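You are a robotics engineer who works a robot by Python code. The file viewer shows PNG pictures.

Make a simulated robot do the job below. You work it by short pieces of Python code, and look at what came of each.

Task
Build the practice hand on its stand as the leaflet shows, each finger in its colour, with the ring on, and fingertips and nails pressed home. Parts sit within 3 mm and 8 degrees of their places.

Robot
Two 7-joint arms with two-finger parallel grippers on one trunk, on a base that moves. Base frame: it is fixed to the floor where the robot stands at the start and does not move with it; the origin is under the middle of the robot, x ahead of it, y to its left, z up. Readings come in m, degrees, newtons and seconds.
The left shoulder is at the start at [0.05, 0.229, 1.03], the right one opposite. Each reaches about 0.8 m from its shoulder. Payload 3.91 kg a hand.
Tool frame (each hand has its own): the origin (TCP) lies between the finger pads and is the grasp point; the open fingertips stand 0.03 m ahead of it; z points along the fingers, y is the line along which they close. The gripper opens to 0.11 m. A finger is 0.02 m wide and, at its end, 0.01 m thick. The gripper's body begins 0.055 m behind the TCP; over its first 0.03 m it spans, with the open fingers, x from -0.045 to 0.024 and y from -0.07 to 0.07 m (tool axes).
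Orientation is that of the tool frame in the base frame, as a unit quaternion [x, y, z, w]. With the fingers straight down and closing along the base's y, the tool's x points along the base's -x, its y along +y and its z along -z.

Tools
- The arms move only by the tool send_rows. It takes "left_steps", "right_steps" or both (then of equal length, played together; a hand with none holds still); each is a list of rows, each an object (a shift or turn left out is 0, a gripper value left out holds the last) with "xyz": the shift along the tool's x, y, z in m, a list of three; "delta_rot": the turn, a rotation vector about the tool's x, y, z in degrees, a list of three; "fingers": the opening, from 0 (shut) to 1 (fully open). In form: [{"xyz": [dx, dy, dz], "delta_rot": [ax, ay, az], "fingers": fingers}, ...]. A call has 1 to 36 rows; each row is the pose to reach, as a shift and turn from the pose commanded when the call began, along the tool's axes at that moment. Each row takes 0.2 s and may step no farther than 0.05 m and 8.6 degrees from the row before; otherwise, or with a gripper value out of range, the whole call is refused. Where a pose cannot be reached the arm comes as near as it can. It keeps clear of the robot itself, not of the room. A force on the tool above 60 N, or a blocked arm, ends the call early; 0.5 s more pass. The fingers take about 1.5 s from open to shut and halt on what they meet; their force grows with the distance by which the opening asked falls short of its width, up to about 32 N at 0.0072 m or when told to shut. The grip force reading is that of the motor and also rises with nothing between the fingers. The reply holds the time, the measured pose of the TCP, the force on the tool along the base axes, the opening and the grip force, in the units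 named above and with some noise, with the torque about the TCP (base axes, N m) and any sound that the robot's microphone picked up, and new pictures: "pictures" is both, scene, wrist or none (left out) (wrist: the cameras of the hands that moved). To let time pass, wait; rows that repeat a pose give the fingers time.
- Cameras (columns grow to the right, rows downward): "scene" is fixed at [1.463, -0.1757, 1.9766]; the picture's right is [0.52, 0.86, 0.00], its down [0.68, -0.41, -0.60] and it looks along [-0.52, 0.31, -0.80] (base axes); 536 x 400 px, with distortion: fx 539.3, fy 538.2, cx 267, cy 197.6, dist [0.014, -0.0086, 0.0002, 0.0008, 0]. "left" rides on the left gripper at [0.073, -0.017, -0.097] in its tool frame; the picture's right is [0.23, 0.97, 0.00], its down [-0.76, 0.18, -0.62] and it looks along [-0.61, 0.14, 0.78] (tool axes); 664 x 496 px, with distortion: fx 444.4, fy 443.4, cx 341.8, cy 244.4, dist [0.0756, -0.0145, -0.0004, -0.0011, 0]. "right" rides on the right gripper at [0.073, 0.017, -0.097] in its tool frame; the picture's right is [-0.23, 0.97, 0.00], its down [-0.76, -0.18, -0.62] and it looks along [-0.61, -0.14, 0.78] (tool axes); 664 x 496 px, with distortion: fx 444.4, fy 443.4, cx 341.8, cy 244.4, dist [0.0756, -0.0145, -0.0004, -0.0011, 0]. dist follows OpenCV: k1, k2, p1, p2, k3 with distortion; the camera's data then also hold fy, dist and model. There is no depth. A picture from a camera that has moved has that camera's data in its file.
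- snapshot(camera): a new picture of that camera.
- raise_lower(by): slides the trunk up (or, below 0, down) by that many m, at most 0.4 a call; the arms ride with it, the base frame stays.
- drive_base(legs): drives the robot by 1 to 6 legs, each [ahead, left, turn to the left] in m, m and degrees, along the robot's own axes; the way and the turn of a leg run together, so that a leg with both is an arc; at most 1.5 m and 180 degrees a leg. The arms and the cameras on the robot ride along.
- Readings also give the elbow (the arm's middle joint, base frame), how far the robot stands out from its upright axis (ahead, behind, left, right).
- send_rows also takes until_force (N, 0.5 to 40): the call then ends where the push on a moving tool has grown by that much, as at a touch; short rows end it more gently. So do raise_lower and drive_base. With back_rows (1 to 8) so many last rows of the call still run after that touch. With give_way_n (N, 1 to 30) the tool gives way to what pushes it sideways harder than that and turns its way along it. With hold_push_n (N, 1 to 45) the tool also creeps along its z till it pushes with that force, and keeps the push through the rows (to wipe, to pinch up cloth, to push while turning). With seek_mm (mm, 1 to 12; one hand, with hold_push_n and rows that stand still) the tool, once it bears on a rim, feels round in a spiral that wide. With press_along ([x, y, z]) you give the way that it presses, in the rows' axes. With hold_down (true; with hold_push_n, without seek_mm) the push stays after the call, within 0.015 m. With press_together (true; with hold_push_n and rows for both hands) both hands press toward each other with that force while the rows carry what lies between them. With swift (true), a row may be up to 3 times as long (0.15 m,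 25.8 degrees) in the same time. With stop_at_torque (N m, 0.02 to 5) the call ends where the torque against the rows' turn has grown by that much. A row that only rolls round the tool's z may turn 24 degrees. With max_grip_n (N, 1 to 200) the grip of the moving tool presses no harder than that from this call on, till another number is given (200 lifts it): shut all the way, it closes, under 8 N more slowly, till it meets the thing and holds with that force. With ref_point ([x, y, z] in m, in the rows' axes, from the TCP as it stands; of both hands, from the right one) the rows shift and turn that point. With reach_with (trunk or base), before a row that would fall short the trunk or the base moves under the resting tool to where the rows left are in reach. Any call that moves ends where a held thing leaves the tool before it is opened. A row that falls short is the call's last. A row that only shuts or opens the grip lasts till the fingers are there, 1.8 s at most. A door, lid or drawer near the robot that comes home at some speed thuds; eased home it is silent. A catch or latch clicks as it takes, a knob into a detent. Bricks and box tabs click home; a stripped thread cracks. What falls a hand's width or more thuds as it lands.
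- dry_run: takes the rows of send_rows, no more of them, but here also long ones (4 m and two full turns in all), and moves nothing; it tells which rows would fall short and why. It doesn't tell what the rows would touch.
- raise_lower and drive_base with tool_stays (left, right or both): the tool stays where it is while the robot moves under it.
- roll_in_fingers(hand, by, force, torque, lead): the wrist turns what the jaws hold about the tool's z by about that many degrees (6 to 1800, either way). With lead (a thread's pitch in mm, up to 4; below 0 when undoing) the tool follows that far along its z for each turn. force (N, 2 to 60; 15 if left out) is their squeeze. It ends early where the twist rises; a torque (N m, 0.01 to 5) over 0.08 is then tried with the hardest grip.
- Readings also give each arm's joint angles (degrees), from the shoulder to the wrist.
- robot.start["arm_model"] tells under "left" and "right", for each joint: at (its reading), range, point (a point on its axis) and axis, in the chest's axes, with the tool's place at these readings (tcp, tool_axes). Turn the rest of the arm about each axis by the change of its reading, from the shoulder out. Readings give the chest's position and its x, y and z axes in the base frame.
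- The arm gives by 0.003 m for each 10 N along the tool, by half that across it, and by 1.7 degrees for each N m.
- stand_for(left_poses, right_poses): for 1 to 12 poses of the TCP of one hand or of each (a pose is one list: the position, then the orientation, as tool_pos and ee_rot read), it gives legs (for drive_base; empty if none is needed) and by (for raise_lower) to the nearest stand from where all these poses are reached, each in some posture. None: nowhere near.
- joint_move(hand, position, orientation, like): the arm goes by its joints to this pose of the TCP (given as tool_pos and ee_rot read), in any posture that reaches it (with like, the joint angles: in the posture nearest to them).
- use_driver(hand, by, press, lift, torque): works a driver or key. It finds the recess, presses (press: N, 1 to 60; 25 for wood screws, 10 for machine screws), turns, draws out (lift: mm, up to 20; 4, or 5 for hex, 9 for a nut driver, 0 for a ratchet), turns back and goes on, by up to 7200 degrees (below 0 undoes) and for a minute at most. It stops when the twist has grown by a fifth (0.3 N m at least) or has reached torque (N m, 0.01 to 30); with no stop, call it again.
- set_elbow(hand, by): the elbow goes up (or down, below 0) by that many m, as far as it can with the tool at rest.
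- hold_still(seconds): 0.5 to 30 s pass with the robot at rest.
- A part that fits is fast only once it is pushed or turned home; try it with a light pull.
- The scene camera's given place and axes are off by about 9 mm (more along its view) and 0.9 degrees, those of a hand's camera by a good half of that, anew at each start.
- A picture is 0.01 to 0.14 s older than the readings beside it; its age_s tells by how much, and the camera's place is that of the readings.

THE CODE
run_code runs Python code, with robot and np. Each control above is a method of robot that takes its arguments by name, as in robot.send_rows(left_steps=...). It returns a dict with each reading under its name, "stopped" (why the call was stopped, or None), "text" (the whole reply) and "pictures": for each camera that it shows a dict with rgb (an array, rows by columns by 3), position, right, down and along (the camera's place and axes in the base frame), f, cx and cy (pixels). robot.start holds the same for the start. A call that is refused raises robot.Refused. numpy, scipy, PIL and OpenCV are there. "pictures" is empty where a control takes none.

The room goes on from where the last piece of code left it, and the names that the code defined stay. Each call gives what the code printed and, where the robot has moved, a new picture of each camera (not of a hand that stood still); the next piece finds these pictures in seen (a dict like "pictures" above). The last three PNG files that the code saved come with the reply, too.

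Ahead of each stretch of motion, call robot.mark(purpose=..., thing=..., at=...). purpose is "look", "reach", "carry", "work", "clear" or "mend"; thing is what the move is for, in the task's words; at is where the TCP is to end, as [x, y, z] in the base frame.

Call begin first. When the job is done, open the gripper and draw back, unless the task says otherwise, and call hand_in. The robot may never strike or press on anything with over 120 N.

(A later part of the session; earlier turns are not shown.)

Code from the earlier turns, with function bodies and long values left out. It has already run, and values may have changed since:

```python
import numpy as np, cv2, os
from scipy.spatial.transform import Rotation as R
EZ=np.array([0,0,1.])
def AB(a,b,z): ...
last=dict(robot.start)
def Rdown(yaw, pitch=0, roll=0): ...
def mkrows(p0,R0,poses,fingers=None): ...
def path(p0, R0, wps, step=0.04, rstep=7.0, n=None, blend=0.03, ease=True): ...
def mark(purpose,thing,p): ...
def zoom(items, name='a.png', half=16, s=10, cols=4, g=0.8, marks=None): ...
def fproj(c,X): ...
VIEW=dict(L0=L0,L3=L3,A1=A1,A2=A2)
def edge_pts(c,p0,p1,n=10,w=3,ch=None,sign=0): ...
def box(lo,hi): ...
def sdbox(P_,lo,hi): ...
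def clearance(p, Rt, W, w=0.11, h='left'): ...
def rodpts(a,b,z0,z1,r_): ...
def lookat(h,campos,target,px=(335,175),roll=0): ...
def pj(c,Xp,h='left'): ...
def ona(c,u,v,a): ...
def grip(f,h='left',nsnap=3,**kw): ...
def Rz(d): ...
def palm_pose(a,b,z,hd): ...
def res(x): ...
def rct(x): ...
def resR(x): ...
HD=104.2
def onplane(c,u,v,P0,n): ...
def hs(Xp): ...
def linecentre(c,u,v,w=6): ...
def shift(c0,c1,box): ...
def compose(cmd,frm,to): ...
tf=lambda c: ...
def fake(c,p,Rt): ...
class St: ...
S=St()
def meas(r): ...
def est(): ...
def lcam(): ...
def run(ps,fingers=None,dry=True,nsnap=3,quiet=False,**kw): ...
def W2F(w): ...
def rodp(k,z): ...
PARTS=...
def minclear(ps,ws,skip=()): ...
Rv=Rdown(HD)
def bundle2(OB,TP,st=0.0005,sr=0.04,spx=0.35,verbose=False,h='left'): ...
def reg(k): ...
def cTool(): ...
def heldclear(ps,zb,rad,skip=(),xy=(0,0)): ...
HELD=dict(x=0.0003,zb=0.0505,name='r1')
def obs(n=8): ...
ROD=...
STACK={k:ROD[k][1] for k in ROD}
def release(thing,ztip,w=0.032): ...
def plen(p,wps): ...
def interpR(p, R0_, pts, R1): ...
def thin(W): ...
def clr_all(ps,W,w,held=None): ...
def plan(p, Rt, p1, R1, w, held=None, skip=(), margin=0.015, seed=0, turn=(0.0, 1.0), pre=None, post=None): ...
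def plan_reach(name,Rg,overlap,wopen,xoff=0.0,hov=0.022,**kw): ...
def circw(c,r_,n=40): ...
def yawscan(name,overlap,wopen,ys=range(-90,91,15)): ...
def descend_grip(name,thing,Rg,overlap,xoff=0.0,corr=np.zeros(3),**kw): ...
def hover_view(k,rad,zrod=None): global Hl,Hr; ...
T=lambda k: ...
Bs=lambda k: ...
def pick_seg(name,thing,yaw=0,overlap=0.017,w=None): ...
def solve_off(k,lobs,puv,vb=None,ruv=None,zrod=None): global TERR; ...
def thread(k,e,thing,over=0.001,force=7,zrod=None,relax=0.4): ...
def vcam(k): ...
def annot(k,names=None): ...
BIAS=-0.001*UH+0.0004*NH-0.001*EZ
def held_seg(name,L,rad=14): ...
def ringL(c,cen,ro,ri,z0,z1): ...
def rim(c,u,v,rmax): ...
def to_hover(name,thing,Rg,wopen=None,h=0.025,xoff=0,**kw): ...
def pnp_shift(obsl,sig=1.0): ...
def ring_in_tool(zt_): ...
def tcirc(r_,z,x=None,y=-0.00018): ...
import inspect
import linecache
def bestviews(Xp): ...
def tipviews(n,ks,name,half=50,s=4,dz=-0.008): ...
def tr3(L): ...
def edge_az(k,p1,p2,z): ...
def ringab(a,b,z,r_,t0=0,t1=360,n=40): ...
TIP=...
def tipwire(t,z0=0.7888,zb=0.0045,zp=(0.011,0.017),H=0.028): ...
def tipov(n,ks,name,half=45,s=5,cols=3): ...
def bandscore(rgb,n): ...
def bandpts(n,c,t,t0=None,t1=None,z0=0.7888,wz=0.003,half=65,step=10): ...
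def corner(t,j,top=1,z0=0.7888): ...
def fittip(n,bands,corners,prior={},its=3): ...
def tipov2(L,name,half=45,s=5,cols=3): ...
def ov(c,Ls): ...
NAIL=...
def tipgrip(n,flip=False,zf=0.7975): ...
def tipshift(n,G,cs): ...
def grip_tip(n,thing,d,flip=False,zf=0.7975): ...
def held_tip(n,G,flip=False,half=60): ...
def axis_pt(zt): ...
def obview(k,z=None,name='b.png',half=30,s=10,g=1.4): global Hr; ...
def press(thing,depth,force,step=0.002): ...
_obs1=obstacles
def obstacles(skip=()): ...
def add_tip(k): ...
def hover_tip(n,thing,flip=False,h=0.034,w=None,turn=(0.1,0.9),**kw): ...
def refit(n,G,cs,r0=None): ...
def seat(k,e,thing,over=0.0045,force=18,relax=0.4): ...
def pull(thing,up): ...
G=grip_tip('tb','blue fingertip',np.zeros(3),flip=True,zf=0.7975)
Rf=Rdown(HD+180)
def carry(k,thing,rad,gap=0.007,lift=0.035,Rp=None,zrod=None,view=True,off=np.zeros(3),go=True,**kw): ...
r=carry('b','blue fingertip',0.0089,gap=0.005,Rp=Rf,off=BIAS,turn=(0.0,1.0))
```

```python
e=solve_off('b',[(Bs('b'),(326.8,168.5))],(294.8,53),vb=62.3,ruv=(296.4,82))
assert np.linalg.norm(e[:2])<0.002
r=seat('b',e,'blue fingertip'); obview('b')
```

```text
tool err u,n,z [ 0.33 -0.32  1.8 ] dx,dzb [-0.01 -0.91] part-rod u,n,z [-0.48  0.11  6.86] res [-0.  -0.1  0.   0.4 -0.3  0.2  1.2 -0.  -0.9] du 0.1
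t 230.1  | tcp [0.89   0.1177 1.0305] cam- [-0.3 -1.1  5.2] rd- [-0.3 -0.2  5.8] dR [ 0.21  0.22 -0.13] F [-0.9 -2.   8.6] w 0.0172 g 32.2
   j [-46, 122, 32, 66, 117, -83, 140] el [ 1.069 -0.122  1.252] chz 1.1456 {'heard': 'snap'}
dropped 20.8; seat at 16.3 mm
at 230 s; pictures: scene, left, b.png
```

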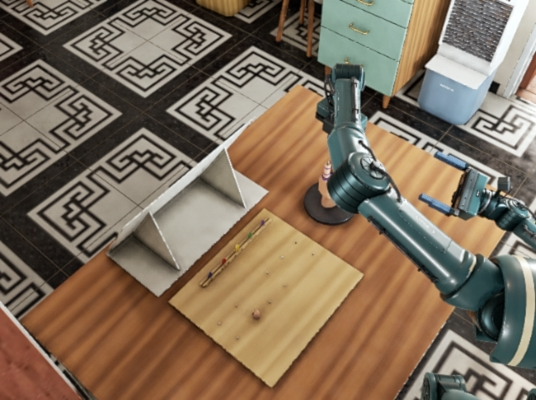

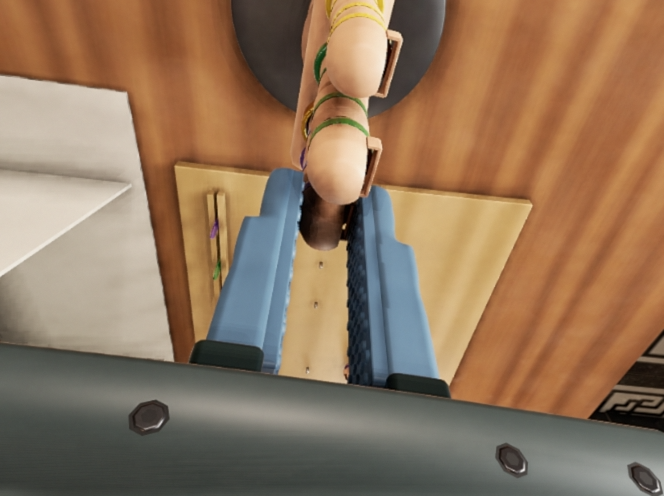

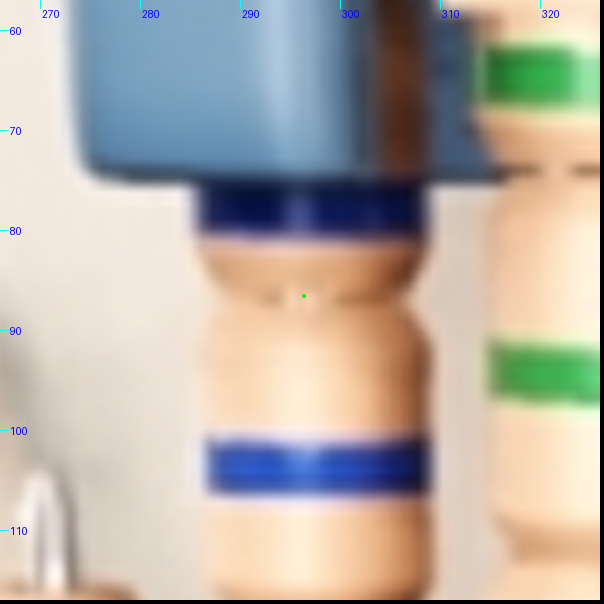

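```python
reg('Sb'); r=pull('blue fingertip',0.0076); obview('b',name='c.png')
assert r['left_contact_force'][2]<-2.0
add_tip('b'); r=release('blue fingertip',STACK['g']+0.0285+0.004)
G=hover_tip('tp','purple fingertip')
obview('b',STACK['b']+0.014,half=30,s=12,g=1.4)
```

```text
t 230.8  | tcp [0.89   0.1177 1.0381] cam- [ 0.1  0.1 -1.4] rd- [-0.5 -0.3 -1.8] dR [ 0.27 -0.01 -0.15] F [ 0.1  0.9 -3.7] w 0.0172 g 32.1
t 232.3  | tcp [0.89   0.1177 1.0706] cam- [-0.2  1.2  0.1] rd- [-1.5 -0.4  0.5] dR [ 0.43  0.04 -0.15] F [-0.2  0.1  0. ] w 0.032 g 0.0
plan length 0.427 (straight 0.425) violation 0.0 mm, ends 15 33
14 [ 16.  33.  51.  74.  74.  85. 108. 124. 106.  86.  55.  33.  21.  17.]
t 235.5  | tcp [ 0.9537 -0.2571  0.8616] cam- [ 0.5  0.2 -0. ] rd- [-1.1 -2.3  1.6] dR [ 0.25 -0.06  0.01] F [-0.8 -0.2 -0.8] w 0.032 g 0.0
   j [-49, 46, 68, 94, 64, -100, 128] el [ 1.233 -0.357  1.008] chz 1.1436 {}
at 236 s; pictures: scene, left, c.png, a.png, b.png
```

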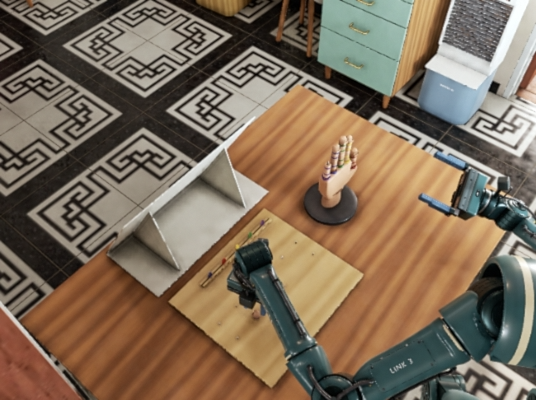

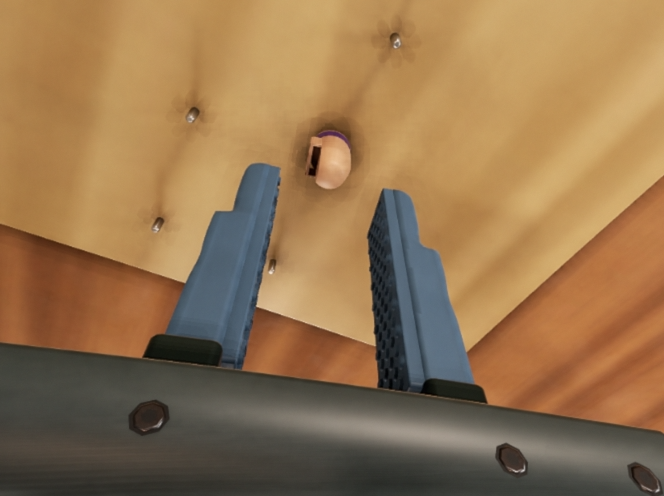

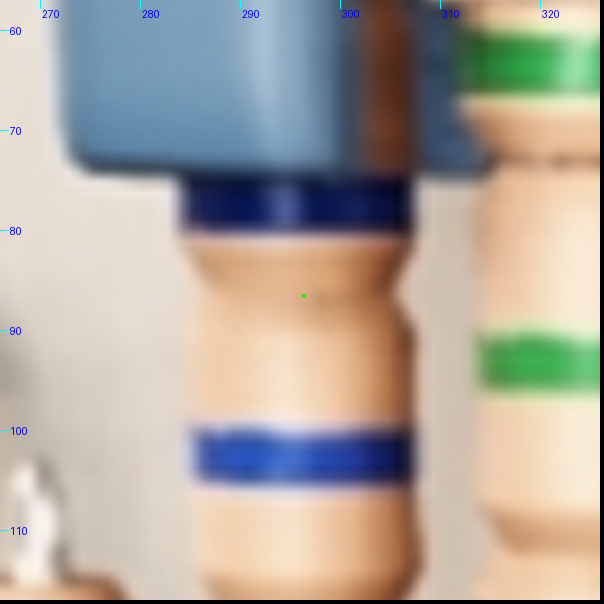

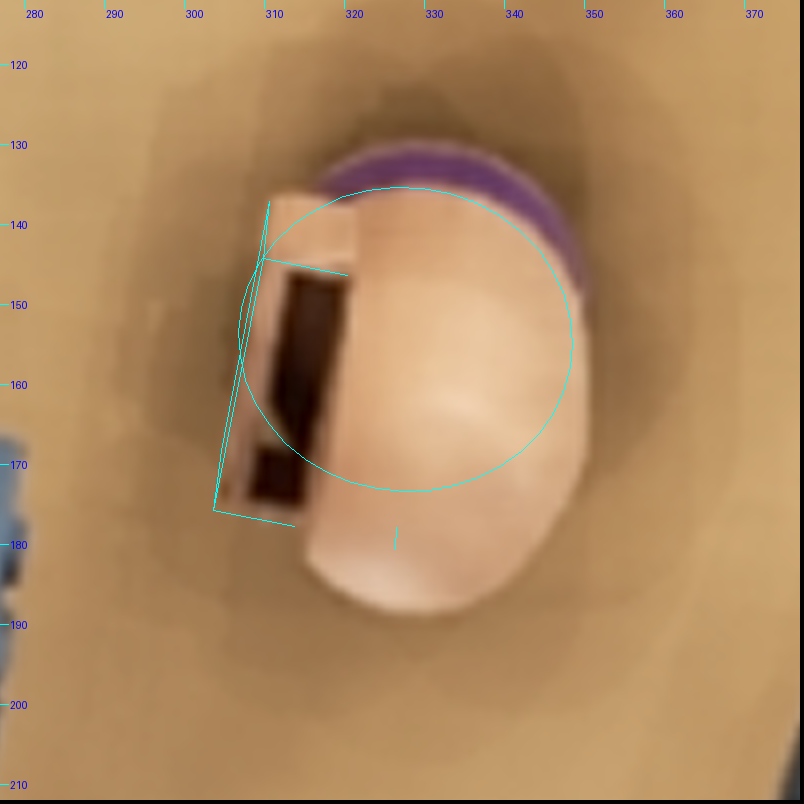

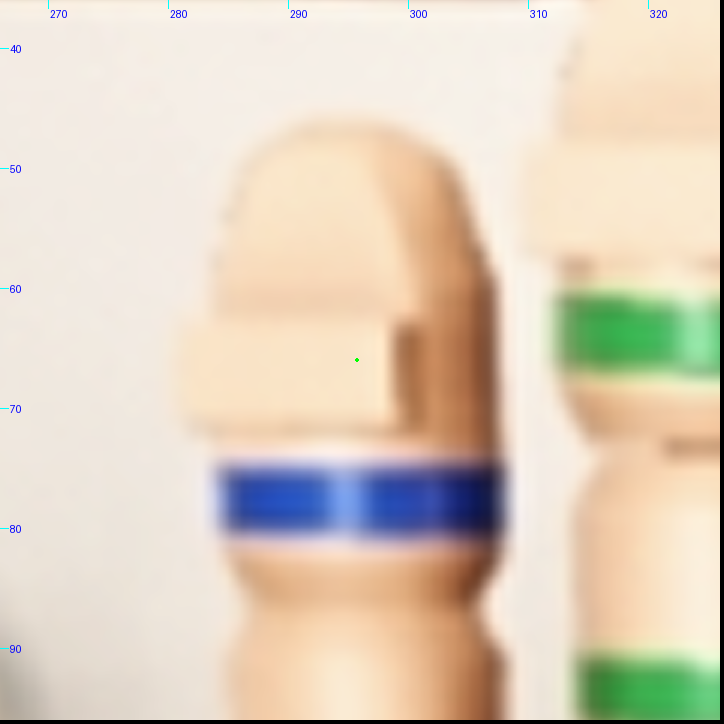

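```python
refit('tp',G,[(-1,(310,143.3)),(1,(305,176.3))],r0=0.008)
assert abs(TIP['tp']['az']-194.7)<4
G=grip_tip('tp','purple fingertip',np.zeros(3),zf=0.7975)
t_=held_tip('tp',G)
```

```text
tp {'a': 0.954, 'b': -0.256, 'r': 8.0, 'az': 197.2, 'd': 8.5, 'w': 14.1, 'zb': 8.7, 'zt': 16.8} rms 0.08 [9]
clear [30. 19. 14. 13.]
t 237.3  | tcp [ 0.9538 -0.2561  0.8275] cam- [-1.2  0.1 -0.8] rd- [-0.8 -0.8  1.1] dR [0.22 0.03 0.03] F [-0.1  0.1  0. ] w 0.0154 g 31.7
   j [-47, 45, 63, 92, 61, -96, 129] el [ 1.232 -0.351  0.998] chz 1.1436 {}
held tp x,y,zb mm [-1.65  0.18 38.71] n 15 rms 0.22 free r 8.19 [-1.81  0.16 38.71]
at 237 s; pictures: scene, left, b.png, a.png, c.png
```

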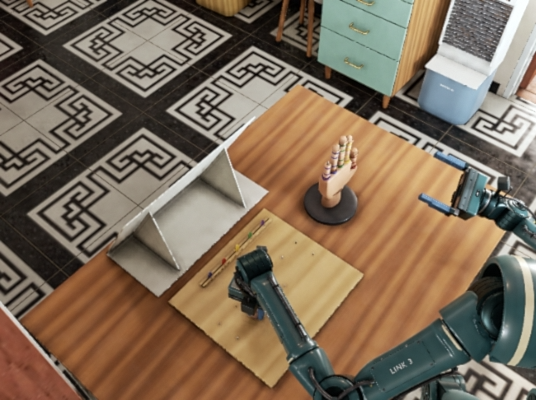

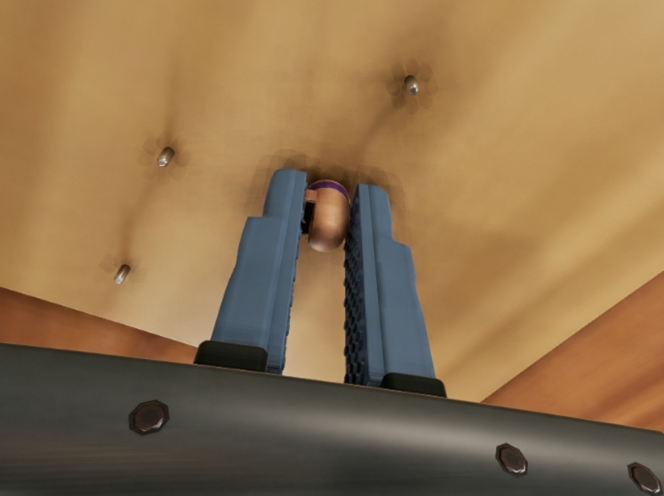

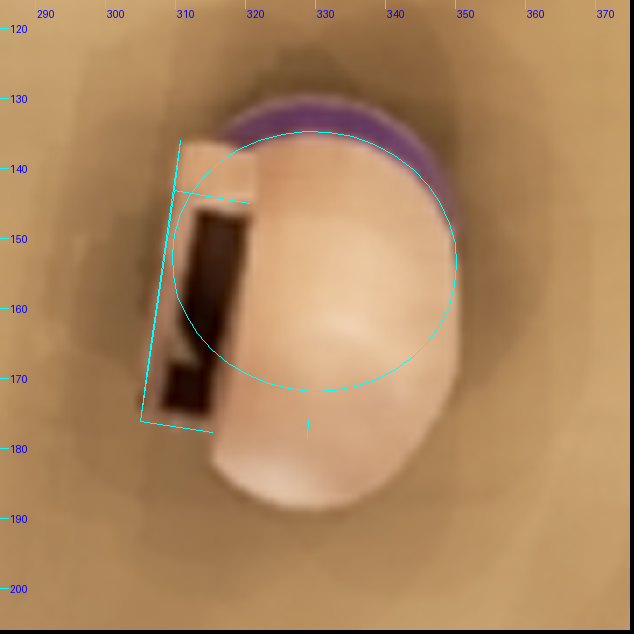

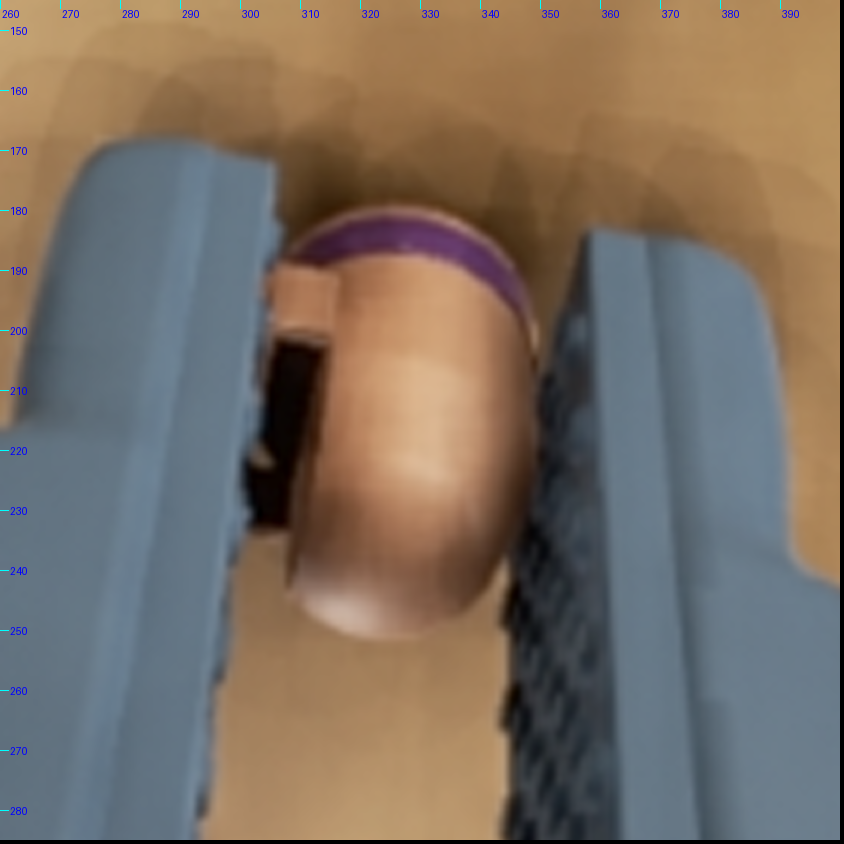

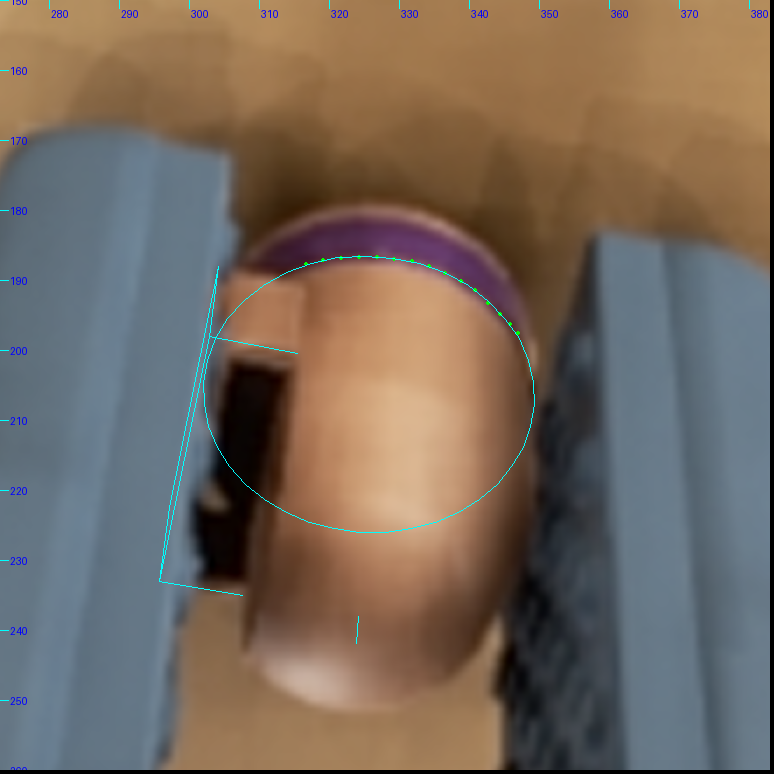

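```python
src=inspect.getsource(plan).replace("pre=None,post=None)","pre=None,post=None,dyaw=None)").replace("sl=Slerp([0,1],R.from_matrix([Rt,R1]))","sl=Slerp([0,1],R.from_matrix([Rt,R1])) if dyaw is None else (lambda s_: R.from_euler('z',dyaw*s_,degrees=True)*R.from_matrix(Rt))")
exec(src)
def mkrows(p0,R0,poses,fingers=None):
    rows=[]; prev=np.zeros(3)
    for i,(p,Rt) in enumerate(poses):
        rv=np.degrees(R.from_matrix(R0.T@Rt).as_rotvec()); a_=np.linalg.norm(rv)
        if a_>90 and np.linalg.norm(rv*(1-360/a_)-prev)<np.linalg.norm(rv-prev): rv=rv*(1-360/a_)
        prev=rv; row={'xyz':[float(x) for x in R0.T@(np.array(p)-p0)],'delta_rot':[float(x) for x in rv]}
        if fingers is not None:
            f=fingers[i] if hasattr(fingers,'__len__') else fingers
            if f is not None: row['fingers']=float(np.clip(f,0,1))
        rows.append(row)
    return rows
HELD['y']=0.00022; HELD['x']=-0.0015
yaw_now=np.degrees(np.arctan2(-S.R[1,0],-S.R[0,0]))%360; print(yaw_now)
ps=carry('p','purple fingertip',0.008,gap=0.005,off=BIAS,turn=(0.0,1.0),dyaw=HD-yaw_now,go=False)
print([round(r_['delta_rot'][2]) for r_ in mkrows(S.p,S.R,ps)])
```

```text
306.67154690172526
plan length 0.398 (straight 0.398) violation 0.0 mm, ends 27 9
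rows 32 clear [  3.  18.  35.  41.  46.  53.  60.  69.  75.  80.  88.  96. 103. 108.
 114. 102.  90.  78.  68.  58.  50.  48.  50.  46.  39.  30.  22.  15.
  11.   9.   6.   3.]
every row is in reach
[0, 0, 6, 13, 21, 28, 36, 43, 51, 58, 66, 73, 81, 88, 96, 103, 111, 118, 126, 133, 141, 148, 156, 163, 171, 178, 186, 194, 201, 202, 202, 202]
at 237 s; pictures: scene
```

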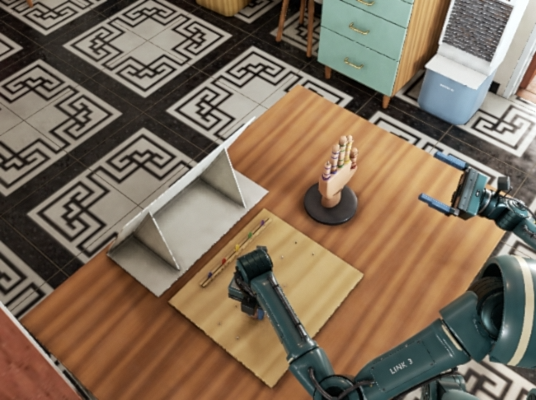

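```python
r=carry('p','purple fingertip',0.008,gap=0.005,off=BIAS,turn=(0.0,0.97),dyaw=HD-yaw_now)
```

```text
plan length 0.398 (straight 0.398) violation 0.0 mm, ends 27 9
rows 32 clear [  3.  18.  35.  41.  45.  52.  59.  68.  74.  79.  86.  94. 102. 106.
 112. 106.  94.  82.  71.  63.  55.  51.  52.  50.  41.  31.  24.  15.
  11.   9.   6.   3.]
t 244.2  | tcp [0.8876 0.0906 1.0295] cam- [-1.  -0.6 -0.6] rd- [-1.8 -1.1 -0.2] dR [ 0.01  0.18 -0.  ] F [-0.8  0.3  0. ] w 0.0154 g 31.6
   j [-51, 113, 47, 70, 106, -89, -38] el [ 1.066 -0.152  1.22 ] chz 1.1438 {}
pred tips {'p': [327.1, 189.6], 'b': [311.8, 278.4], 'g': [298.9, 340.6], 'y': [292.6, 347.1], 'r': [294.3, 286.9]} 
pred bases {'p': [327.7, 175.7], 'b': [313.1, 261.3], 'g': [300.8, 321.3], 'y': [294.4, 330.6], 'r': [295.6, 275.5]}
observer: rod tip pred [269.4 102.5] part bottom pred [267.7  97.1]
at 244 s; pictures: scene, left, a.png, b.png
```

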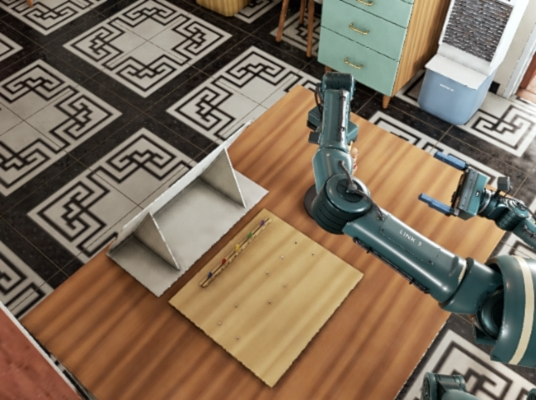

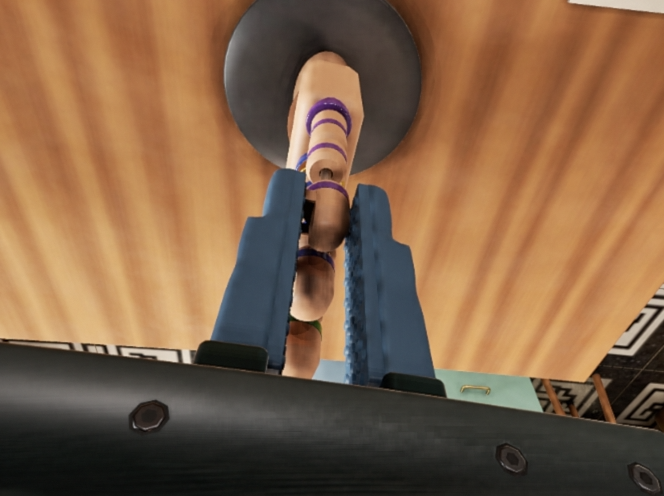

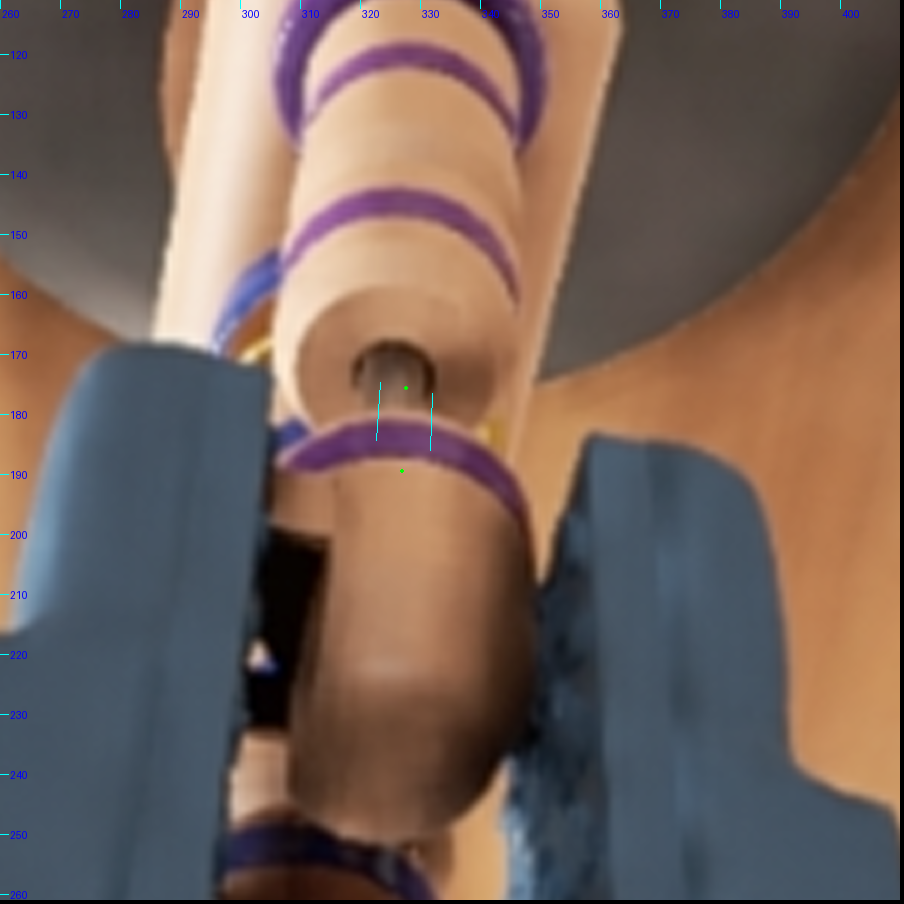

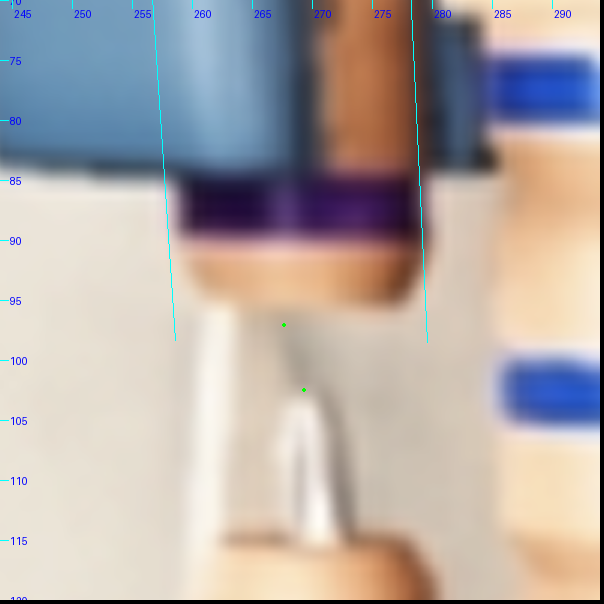

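```python
e=solve_off('p',[(Bs('p'),(325.6,173.5))],(269.0,87.5),vb=95.5,ruv=(270.1,111))
assert np.linalg.norm(e[:2])<0.002
r=seat('p',e,'purple fingertip'); obview('p')
```

```text
tool err u,n,z [ 0.49 -0.92  0.56] dx,dzb [-0.21 -0.45] part-rod u,n,z [-0.28 -0.66  4.98] res [ 0.  -0.2 -0.2  0.2 -0.7  0.2  0.4 -0.3 -0.5] du 0.24
t 246.2  | tcp [0.8881 0.0909 1.01  ] cam- [-0.2  0.9  3.9] rd- [-1.6 -1.   6.4] dR [-0.18  0.36  0.08] F [-1.6 -2.9  8.4] w 0.0154 g 31.8
   j [-52, 113, 46, 71, 105, -87, -37] el [ 1.063 -0.154  1.217] chz 1.1438 {'heard': 'snap'}
dropped 19.5; seat at 15.0 mm
at 246 s; pictures: scene, left, b.png
```

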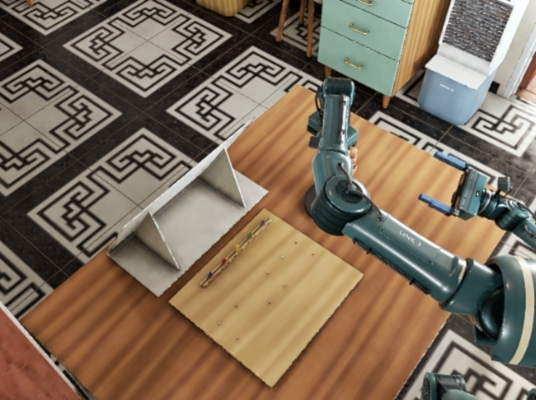

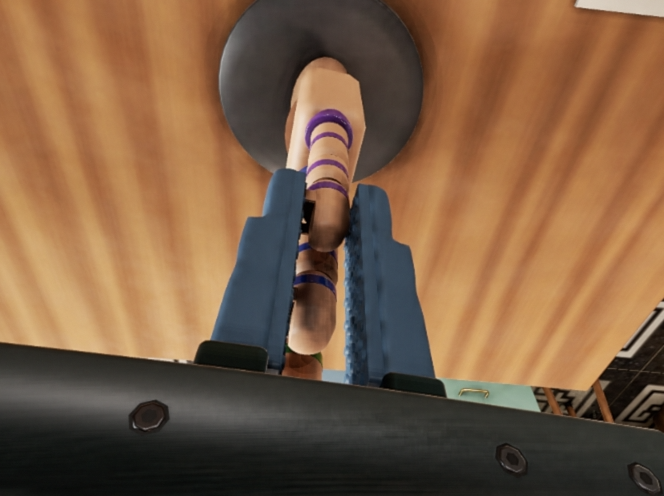

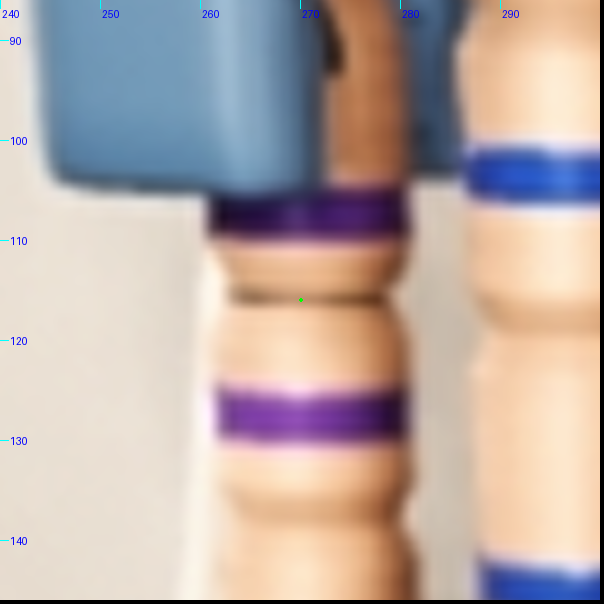

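```python
r=pull('purple fingertip',0.0075); obview('p',name='c.png')
BN={n:bestviews(AB(*NAIL[n])-0.01*EZ) for n in NAIL}
for n in BN: print(n,BN[n][:9])
print([k for k in VIEW])
```

```text
t 246.8  | tcp [0.8881 0.0909 1.0175] cam- [-0.7 -0.1 -3.8] rd- [-2.  -0.9 -1.1] dR [-0.24 -0.28  0.17] F [ 0.  -1.5 -5.8] w 0.0154 g 32.0
np [(0.19, 'A11', [531.0, 290.0], -37, 41), (0.236, 'Gtg', [472.0, 419.0], -24, 29), (0.252, 'Htg', [459.0, 356.0], -24, 36), (0.319, 'Htb', [363.0, 441.0], -59, 28), (0.368, 'A3', [143.0, 82.0], -18, 28), (0.387, 'A1', [568.0, 275.0], 25, 41), (0.416, 'Sb', [213.0, 233.0], 71, 50), (0.467, 'A2', [240.0, 268.0], -6, 44), (0.607, 'L0', [211.0, 333.0], 153, 38)]
ng [(0.173, 'A11', [632.0, 186.0], -18, 46), (0.223, 'Gtg', [577.0, 379.0], -10, 31), (0.24, 'Htg', [550.0, 314.0], -10, 38), (0.267, 'Gtb', [407.0, 465.0], -53, 25), (0.283, 'Htb', [405.0, 403.0], -53, 31), (0.299, 'Gb1', [470.0, 460.0], -67, 25), (0.357, 'A3', [217.0, 99.0], -10, 28), (0.448, 'Sb', [215.0, 274.0], 74, 45), (0.466, 'A2', [289.0, 277.0], 3, 44)]
ny [(0.232, 'Gtr', [40.0, 372.0], -65, 29), (0.233, 'Gtb', [467.0, 419.0], -45, 29), (0.25, 'Htr', [75.0, 312.0], -65, 36), (0.252, 'Htb', [457.0, 356.0], -44, 36), (0.259, 'Gb1', [499.0, 412.0], -62, 29), (0.268, 'A4', [295.0, 41.0], -1, 13), (0.268, 'A5', [295.0, 41.0], -1, 13), (0.353, 'A3', [285.0, 115.0], -1, 29), (0.47, 'A2', [336.0, 285.0], 11, 43)]
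nr [(0.194, 'Gtr', [137.0, 335.0], -57, 36), (0.206, 'Gtb', [545.0, 362.0], -33, 33), (0.216, 'Htr', [160.0, 276.0], -58, 43), (0.222, 'Gb1', [537.0, 351.0], -55, 35), (0.227, 'Htb', [524.0, 298.0], -32, 41), (0.272, 'A4', [383.0, 63.0], 10, 12), (0.272, 'A5', [384.0, 63.0], 10, 12), (0.29, 'Gp1', [461.0, 470.0], -38, 24), (0.335, 'Hty', [380.0, 455.0], -24, 26)]
nb [(0.164, 'Gtr', [246.0, 292.0], -44, 44), (0.188, 'Htr', [256.0, 236.0], -45, 51), (0.192, 'Gb1', [591.0, 267.0], -44, 41), (0.204, 'A11', [242.0, 322.0], 45, 38), (0.212, 'Htb', [615.0, 221.0], -16, 44), (0.265, 'Gp1', [534.0, 434.0], -29, 26), (0.285, 'A4', [467.0, 84.0], 20, 12), (0.285, 'A5', [467.0, 84.0], 20, 12), (0.32, 'Hty', [451.0, 438.0], -15, 27)]
['L0', 'L3', 'A1', 'A2', 'A3', 'L4', 'A4', 'A5', 'A6', 'A7', 'A9', 'A10', 'Gb1', 'Gp1', 'Gy2', 'Gg2', 'Gb2', 'Gp2', 'A11', 'Htr', 'Gtr', 'Hty', 'Gty', 'Htg', 'Gtg', 'Htb', 'Gtb', 'Sb', 'Htp', 'Gtp']
at 247 s; pictures: scene, c.png
```

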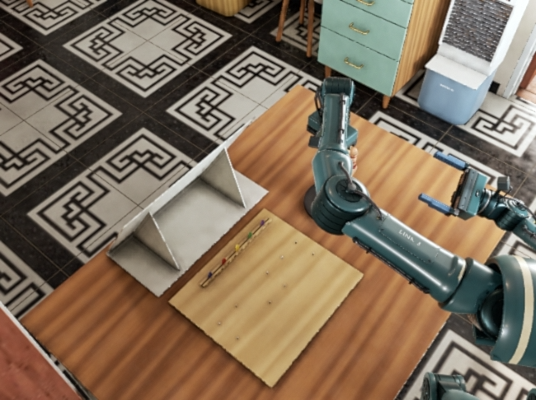

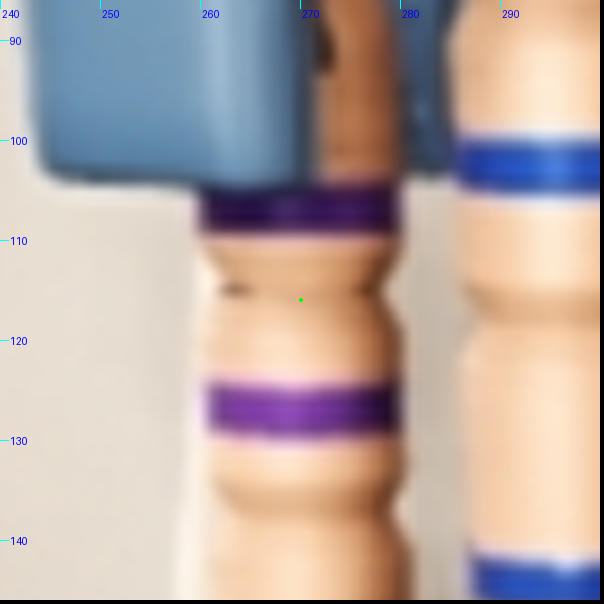

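```python
add_tip('p'); r=release('purple fingertip',STACK['p']+0.0285+0.008,w=0.028); reg('Rp')
def nailviews(L,name,half=35,s=6,cols=4):
    its=[]
    for n,k in L:
        c=vcam(k) if isinstance(k,str) else k; q=fproj(c,AB(*NAIL[n])-0.01*EZ)[0]; its.append((c,q[0],q[1],[fproj(c,AB(*NAIL[n]))[0]]))
    zoom(its,name=name,half=half,s=s,cols=cols,g=0.8)
nailviews([('nr','Gtr'),('nr','Gtb'),('nr','Htr'),('nr','Gb1'),('nr','Htb'),('nr','A4')],'a.png',cols=3)
nailviews([('nb','Gb1'),('nb','Htb'),('nb','A4'),('ng','A11'),('ng','Gtg'),('np','A11')],'b.png',cols=3)
Hr=obs(8); zoom([(Hr,330,120,[])],name='c.png',half=110,s=4,g=1.5)
```

```text
t 248.3  | tcp [0.8881 0.0909 1.0433] cam- [-1.2  1.  -0.3] rd- [-1.8 -1.1  0.8] dR [0.12 0.22 0.11] F [-0.1  1.1 -0.4] w 0.0285 g 0.0
at 248 s; pictures: scene, left, a.png, b.png, c.png
```

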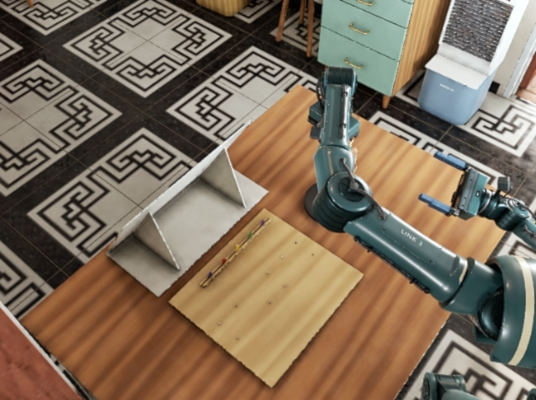

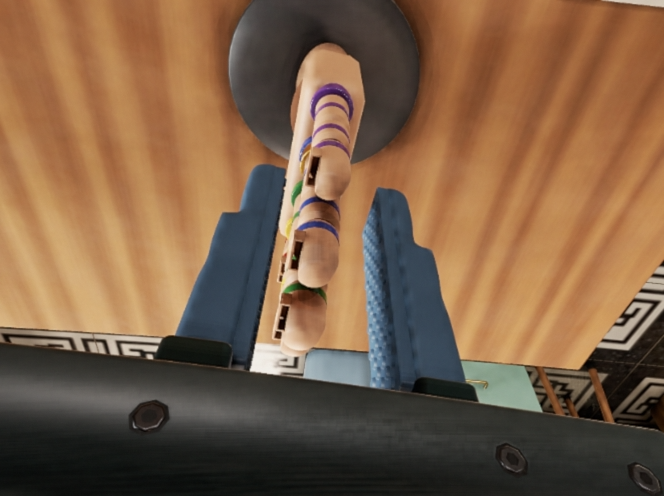

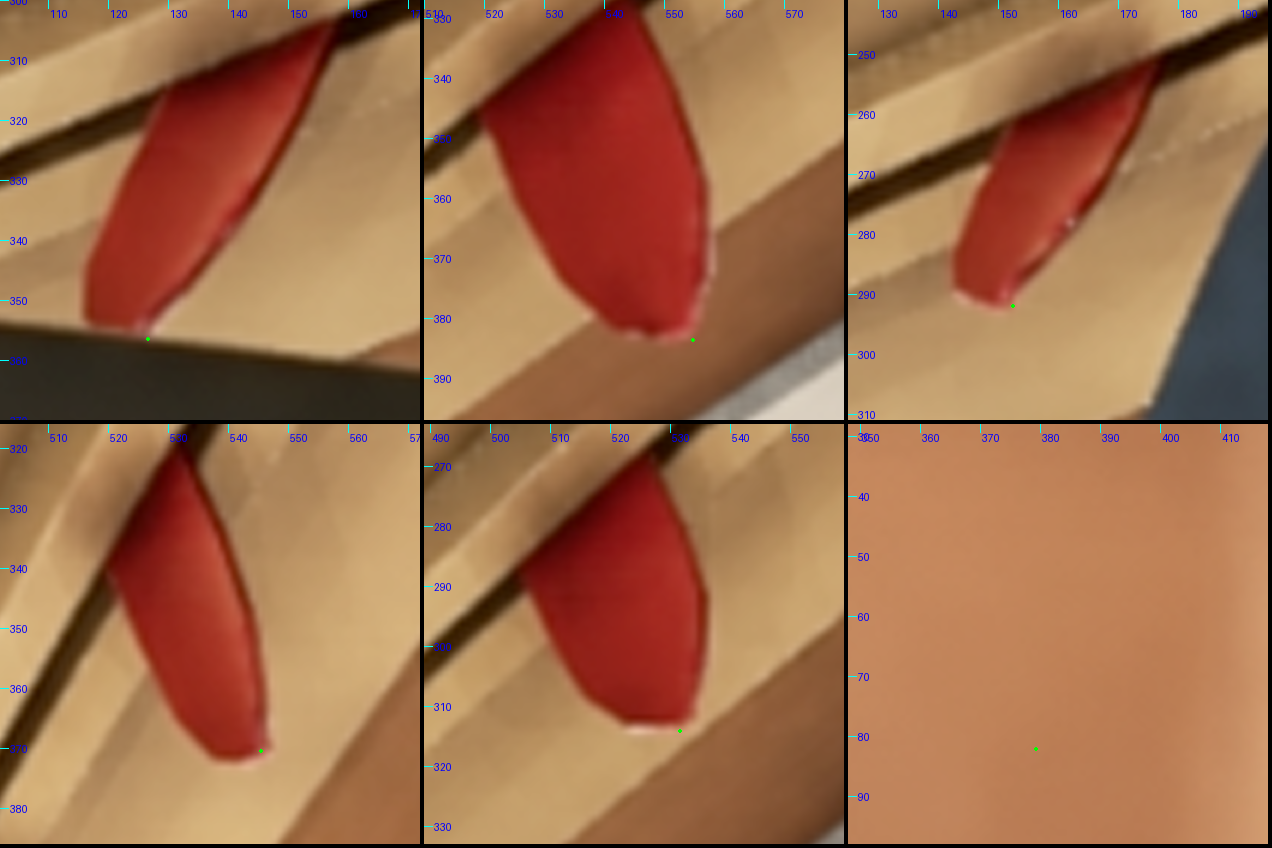

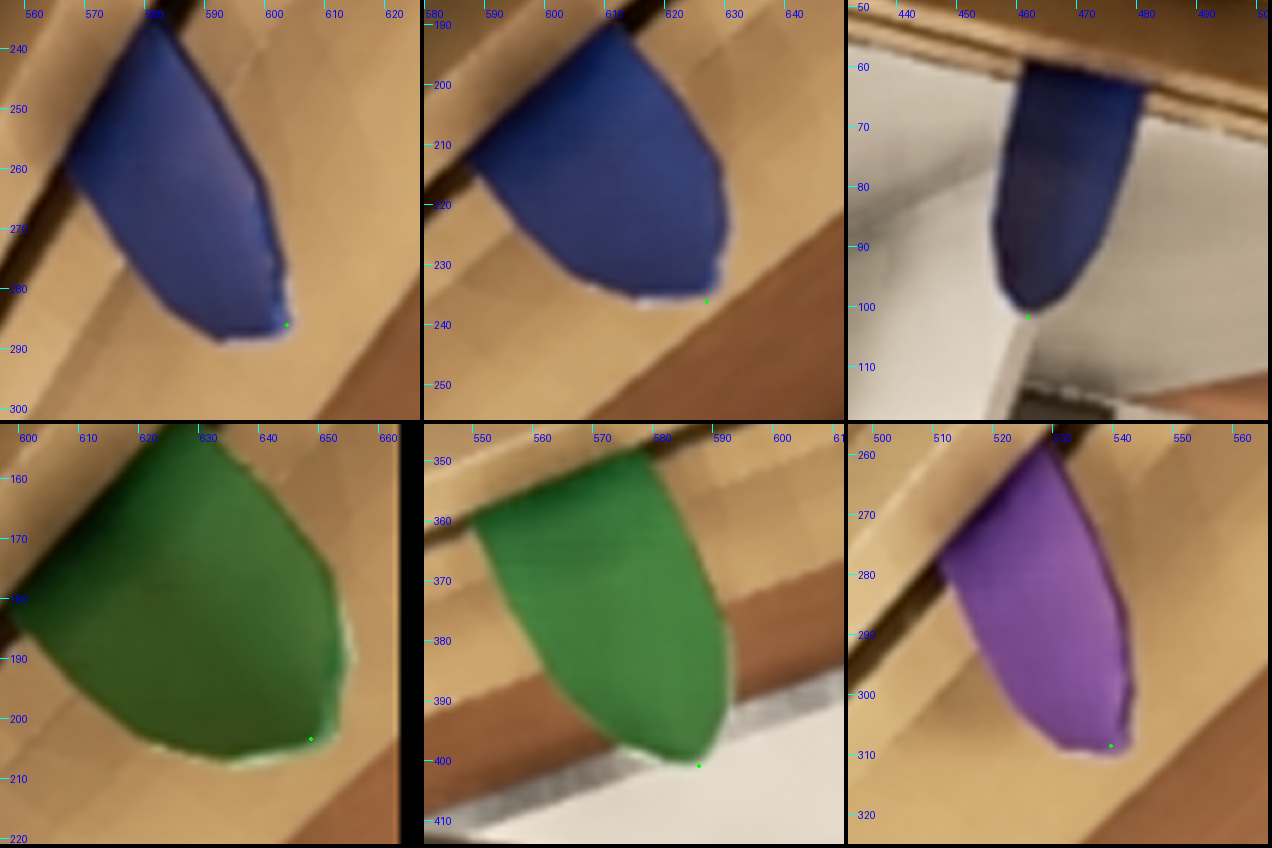

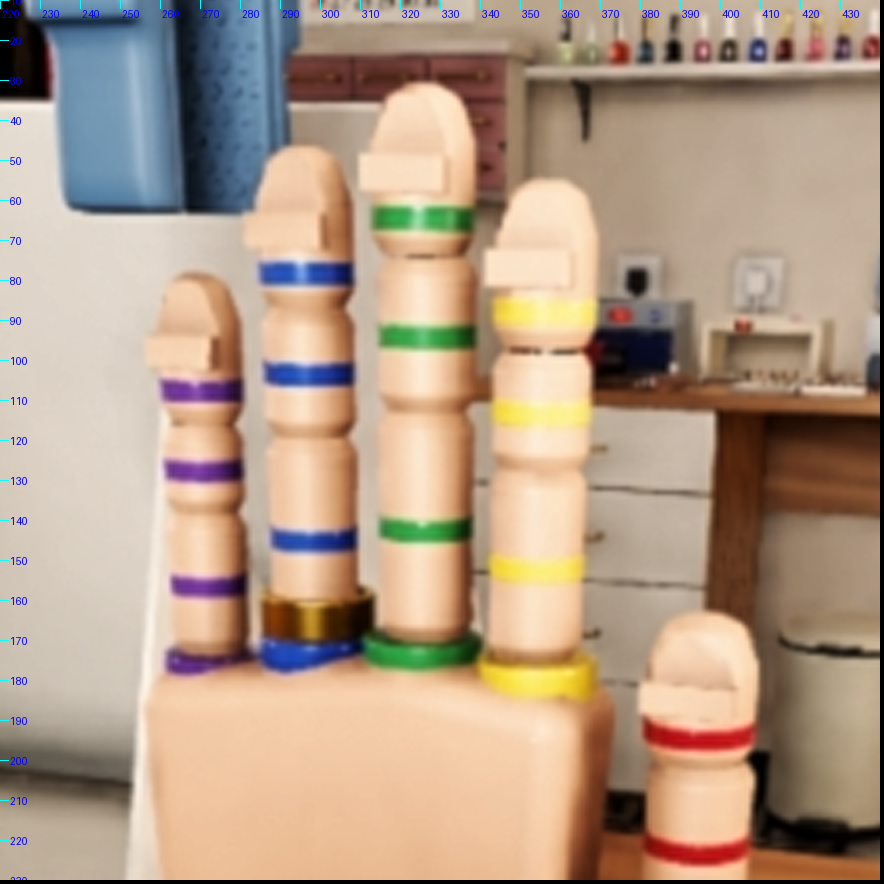

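```python
names=[k for k,v in globals().items() if isinstance(v,dict) and 'rgb' in v and k[0] in 'LRSV']
print(names)
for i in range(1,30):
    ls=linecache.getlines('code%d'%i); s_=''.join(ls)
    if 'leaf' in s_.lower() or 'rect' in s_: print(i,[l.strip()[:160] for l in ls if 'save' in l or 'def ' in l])
zoom([(vcam('Gtr'),137,328,[]),(vcam('Htr'),160,272,[]),(vcam('Gb1'),535,347,[]),(vcam('Htr'),75,310,[]),(vcam('Sb'),214,232,[]),(vcam('Sb'),216,272,[])],name='a.png',half=30,s=7.5 if False else 7,cols=3,g=0.7)
```

```text
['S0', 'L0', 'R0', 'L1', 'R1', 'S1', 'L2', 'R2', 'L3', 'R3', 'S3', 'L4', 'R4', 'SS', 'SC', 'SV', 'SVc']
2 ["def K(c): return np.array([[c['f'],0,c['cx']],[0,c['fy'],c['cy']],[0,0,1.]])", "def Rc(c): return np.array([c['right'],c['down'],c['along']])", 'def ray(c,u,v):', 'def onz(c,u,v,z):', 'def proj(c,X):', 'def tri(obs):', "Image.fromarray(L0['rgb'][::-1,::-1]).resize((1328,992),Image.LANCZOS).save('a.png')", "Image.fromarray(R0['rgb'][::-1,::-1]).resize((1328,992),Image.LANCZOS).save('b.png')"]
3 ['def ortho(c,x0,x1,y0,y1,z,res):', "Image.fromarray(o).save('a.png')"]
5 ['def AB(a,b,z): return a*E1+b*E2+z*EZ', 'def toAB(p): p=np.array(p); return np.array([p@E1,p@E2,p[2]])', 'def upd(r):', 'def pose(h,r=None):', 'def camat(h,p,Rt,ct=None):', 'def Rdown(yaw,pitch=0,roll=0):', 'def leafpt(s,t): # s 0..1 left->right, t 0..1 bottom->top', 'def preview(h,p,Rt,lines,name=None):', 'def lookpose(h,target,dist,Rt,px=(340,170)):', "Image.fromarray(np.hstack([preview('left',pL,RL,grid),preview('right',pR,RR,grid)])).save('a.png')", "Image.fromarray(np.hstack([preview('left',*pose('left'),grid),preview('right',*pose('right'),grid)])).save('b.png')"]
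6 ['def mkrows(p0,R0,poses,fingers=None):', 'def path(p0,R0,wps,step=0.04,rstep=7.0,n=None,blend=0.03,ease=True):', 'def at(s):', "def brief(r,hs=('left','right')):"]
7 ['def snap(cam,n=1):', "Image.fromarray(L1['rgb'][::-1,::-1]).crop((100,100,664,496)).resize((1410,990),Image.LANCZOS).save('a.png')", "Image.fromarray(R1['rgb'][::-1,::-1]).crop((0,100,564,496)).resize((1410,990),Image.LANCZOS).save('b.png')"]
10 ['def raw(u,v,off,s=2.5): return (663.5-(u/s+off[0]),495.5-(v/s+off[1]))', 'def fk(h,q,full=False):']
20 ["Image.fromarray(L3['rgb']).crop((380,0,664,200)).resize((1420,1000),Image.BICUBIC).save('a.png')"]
at 248 s; pictures: a.png
```

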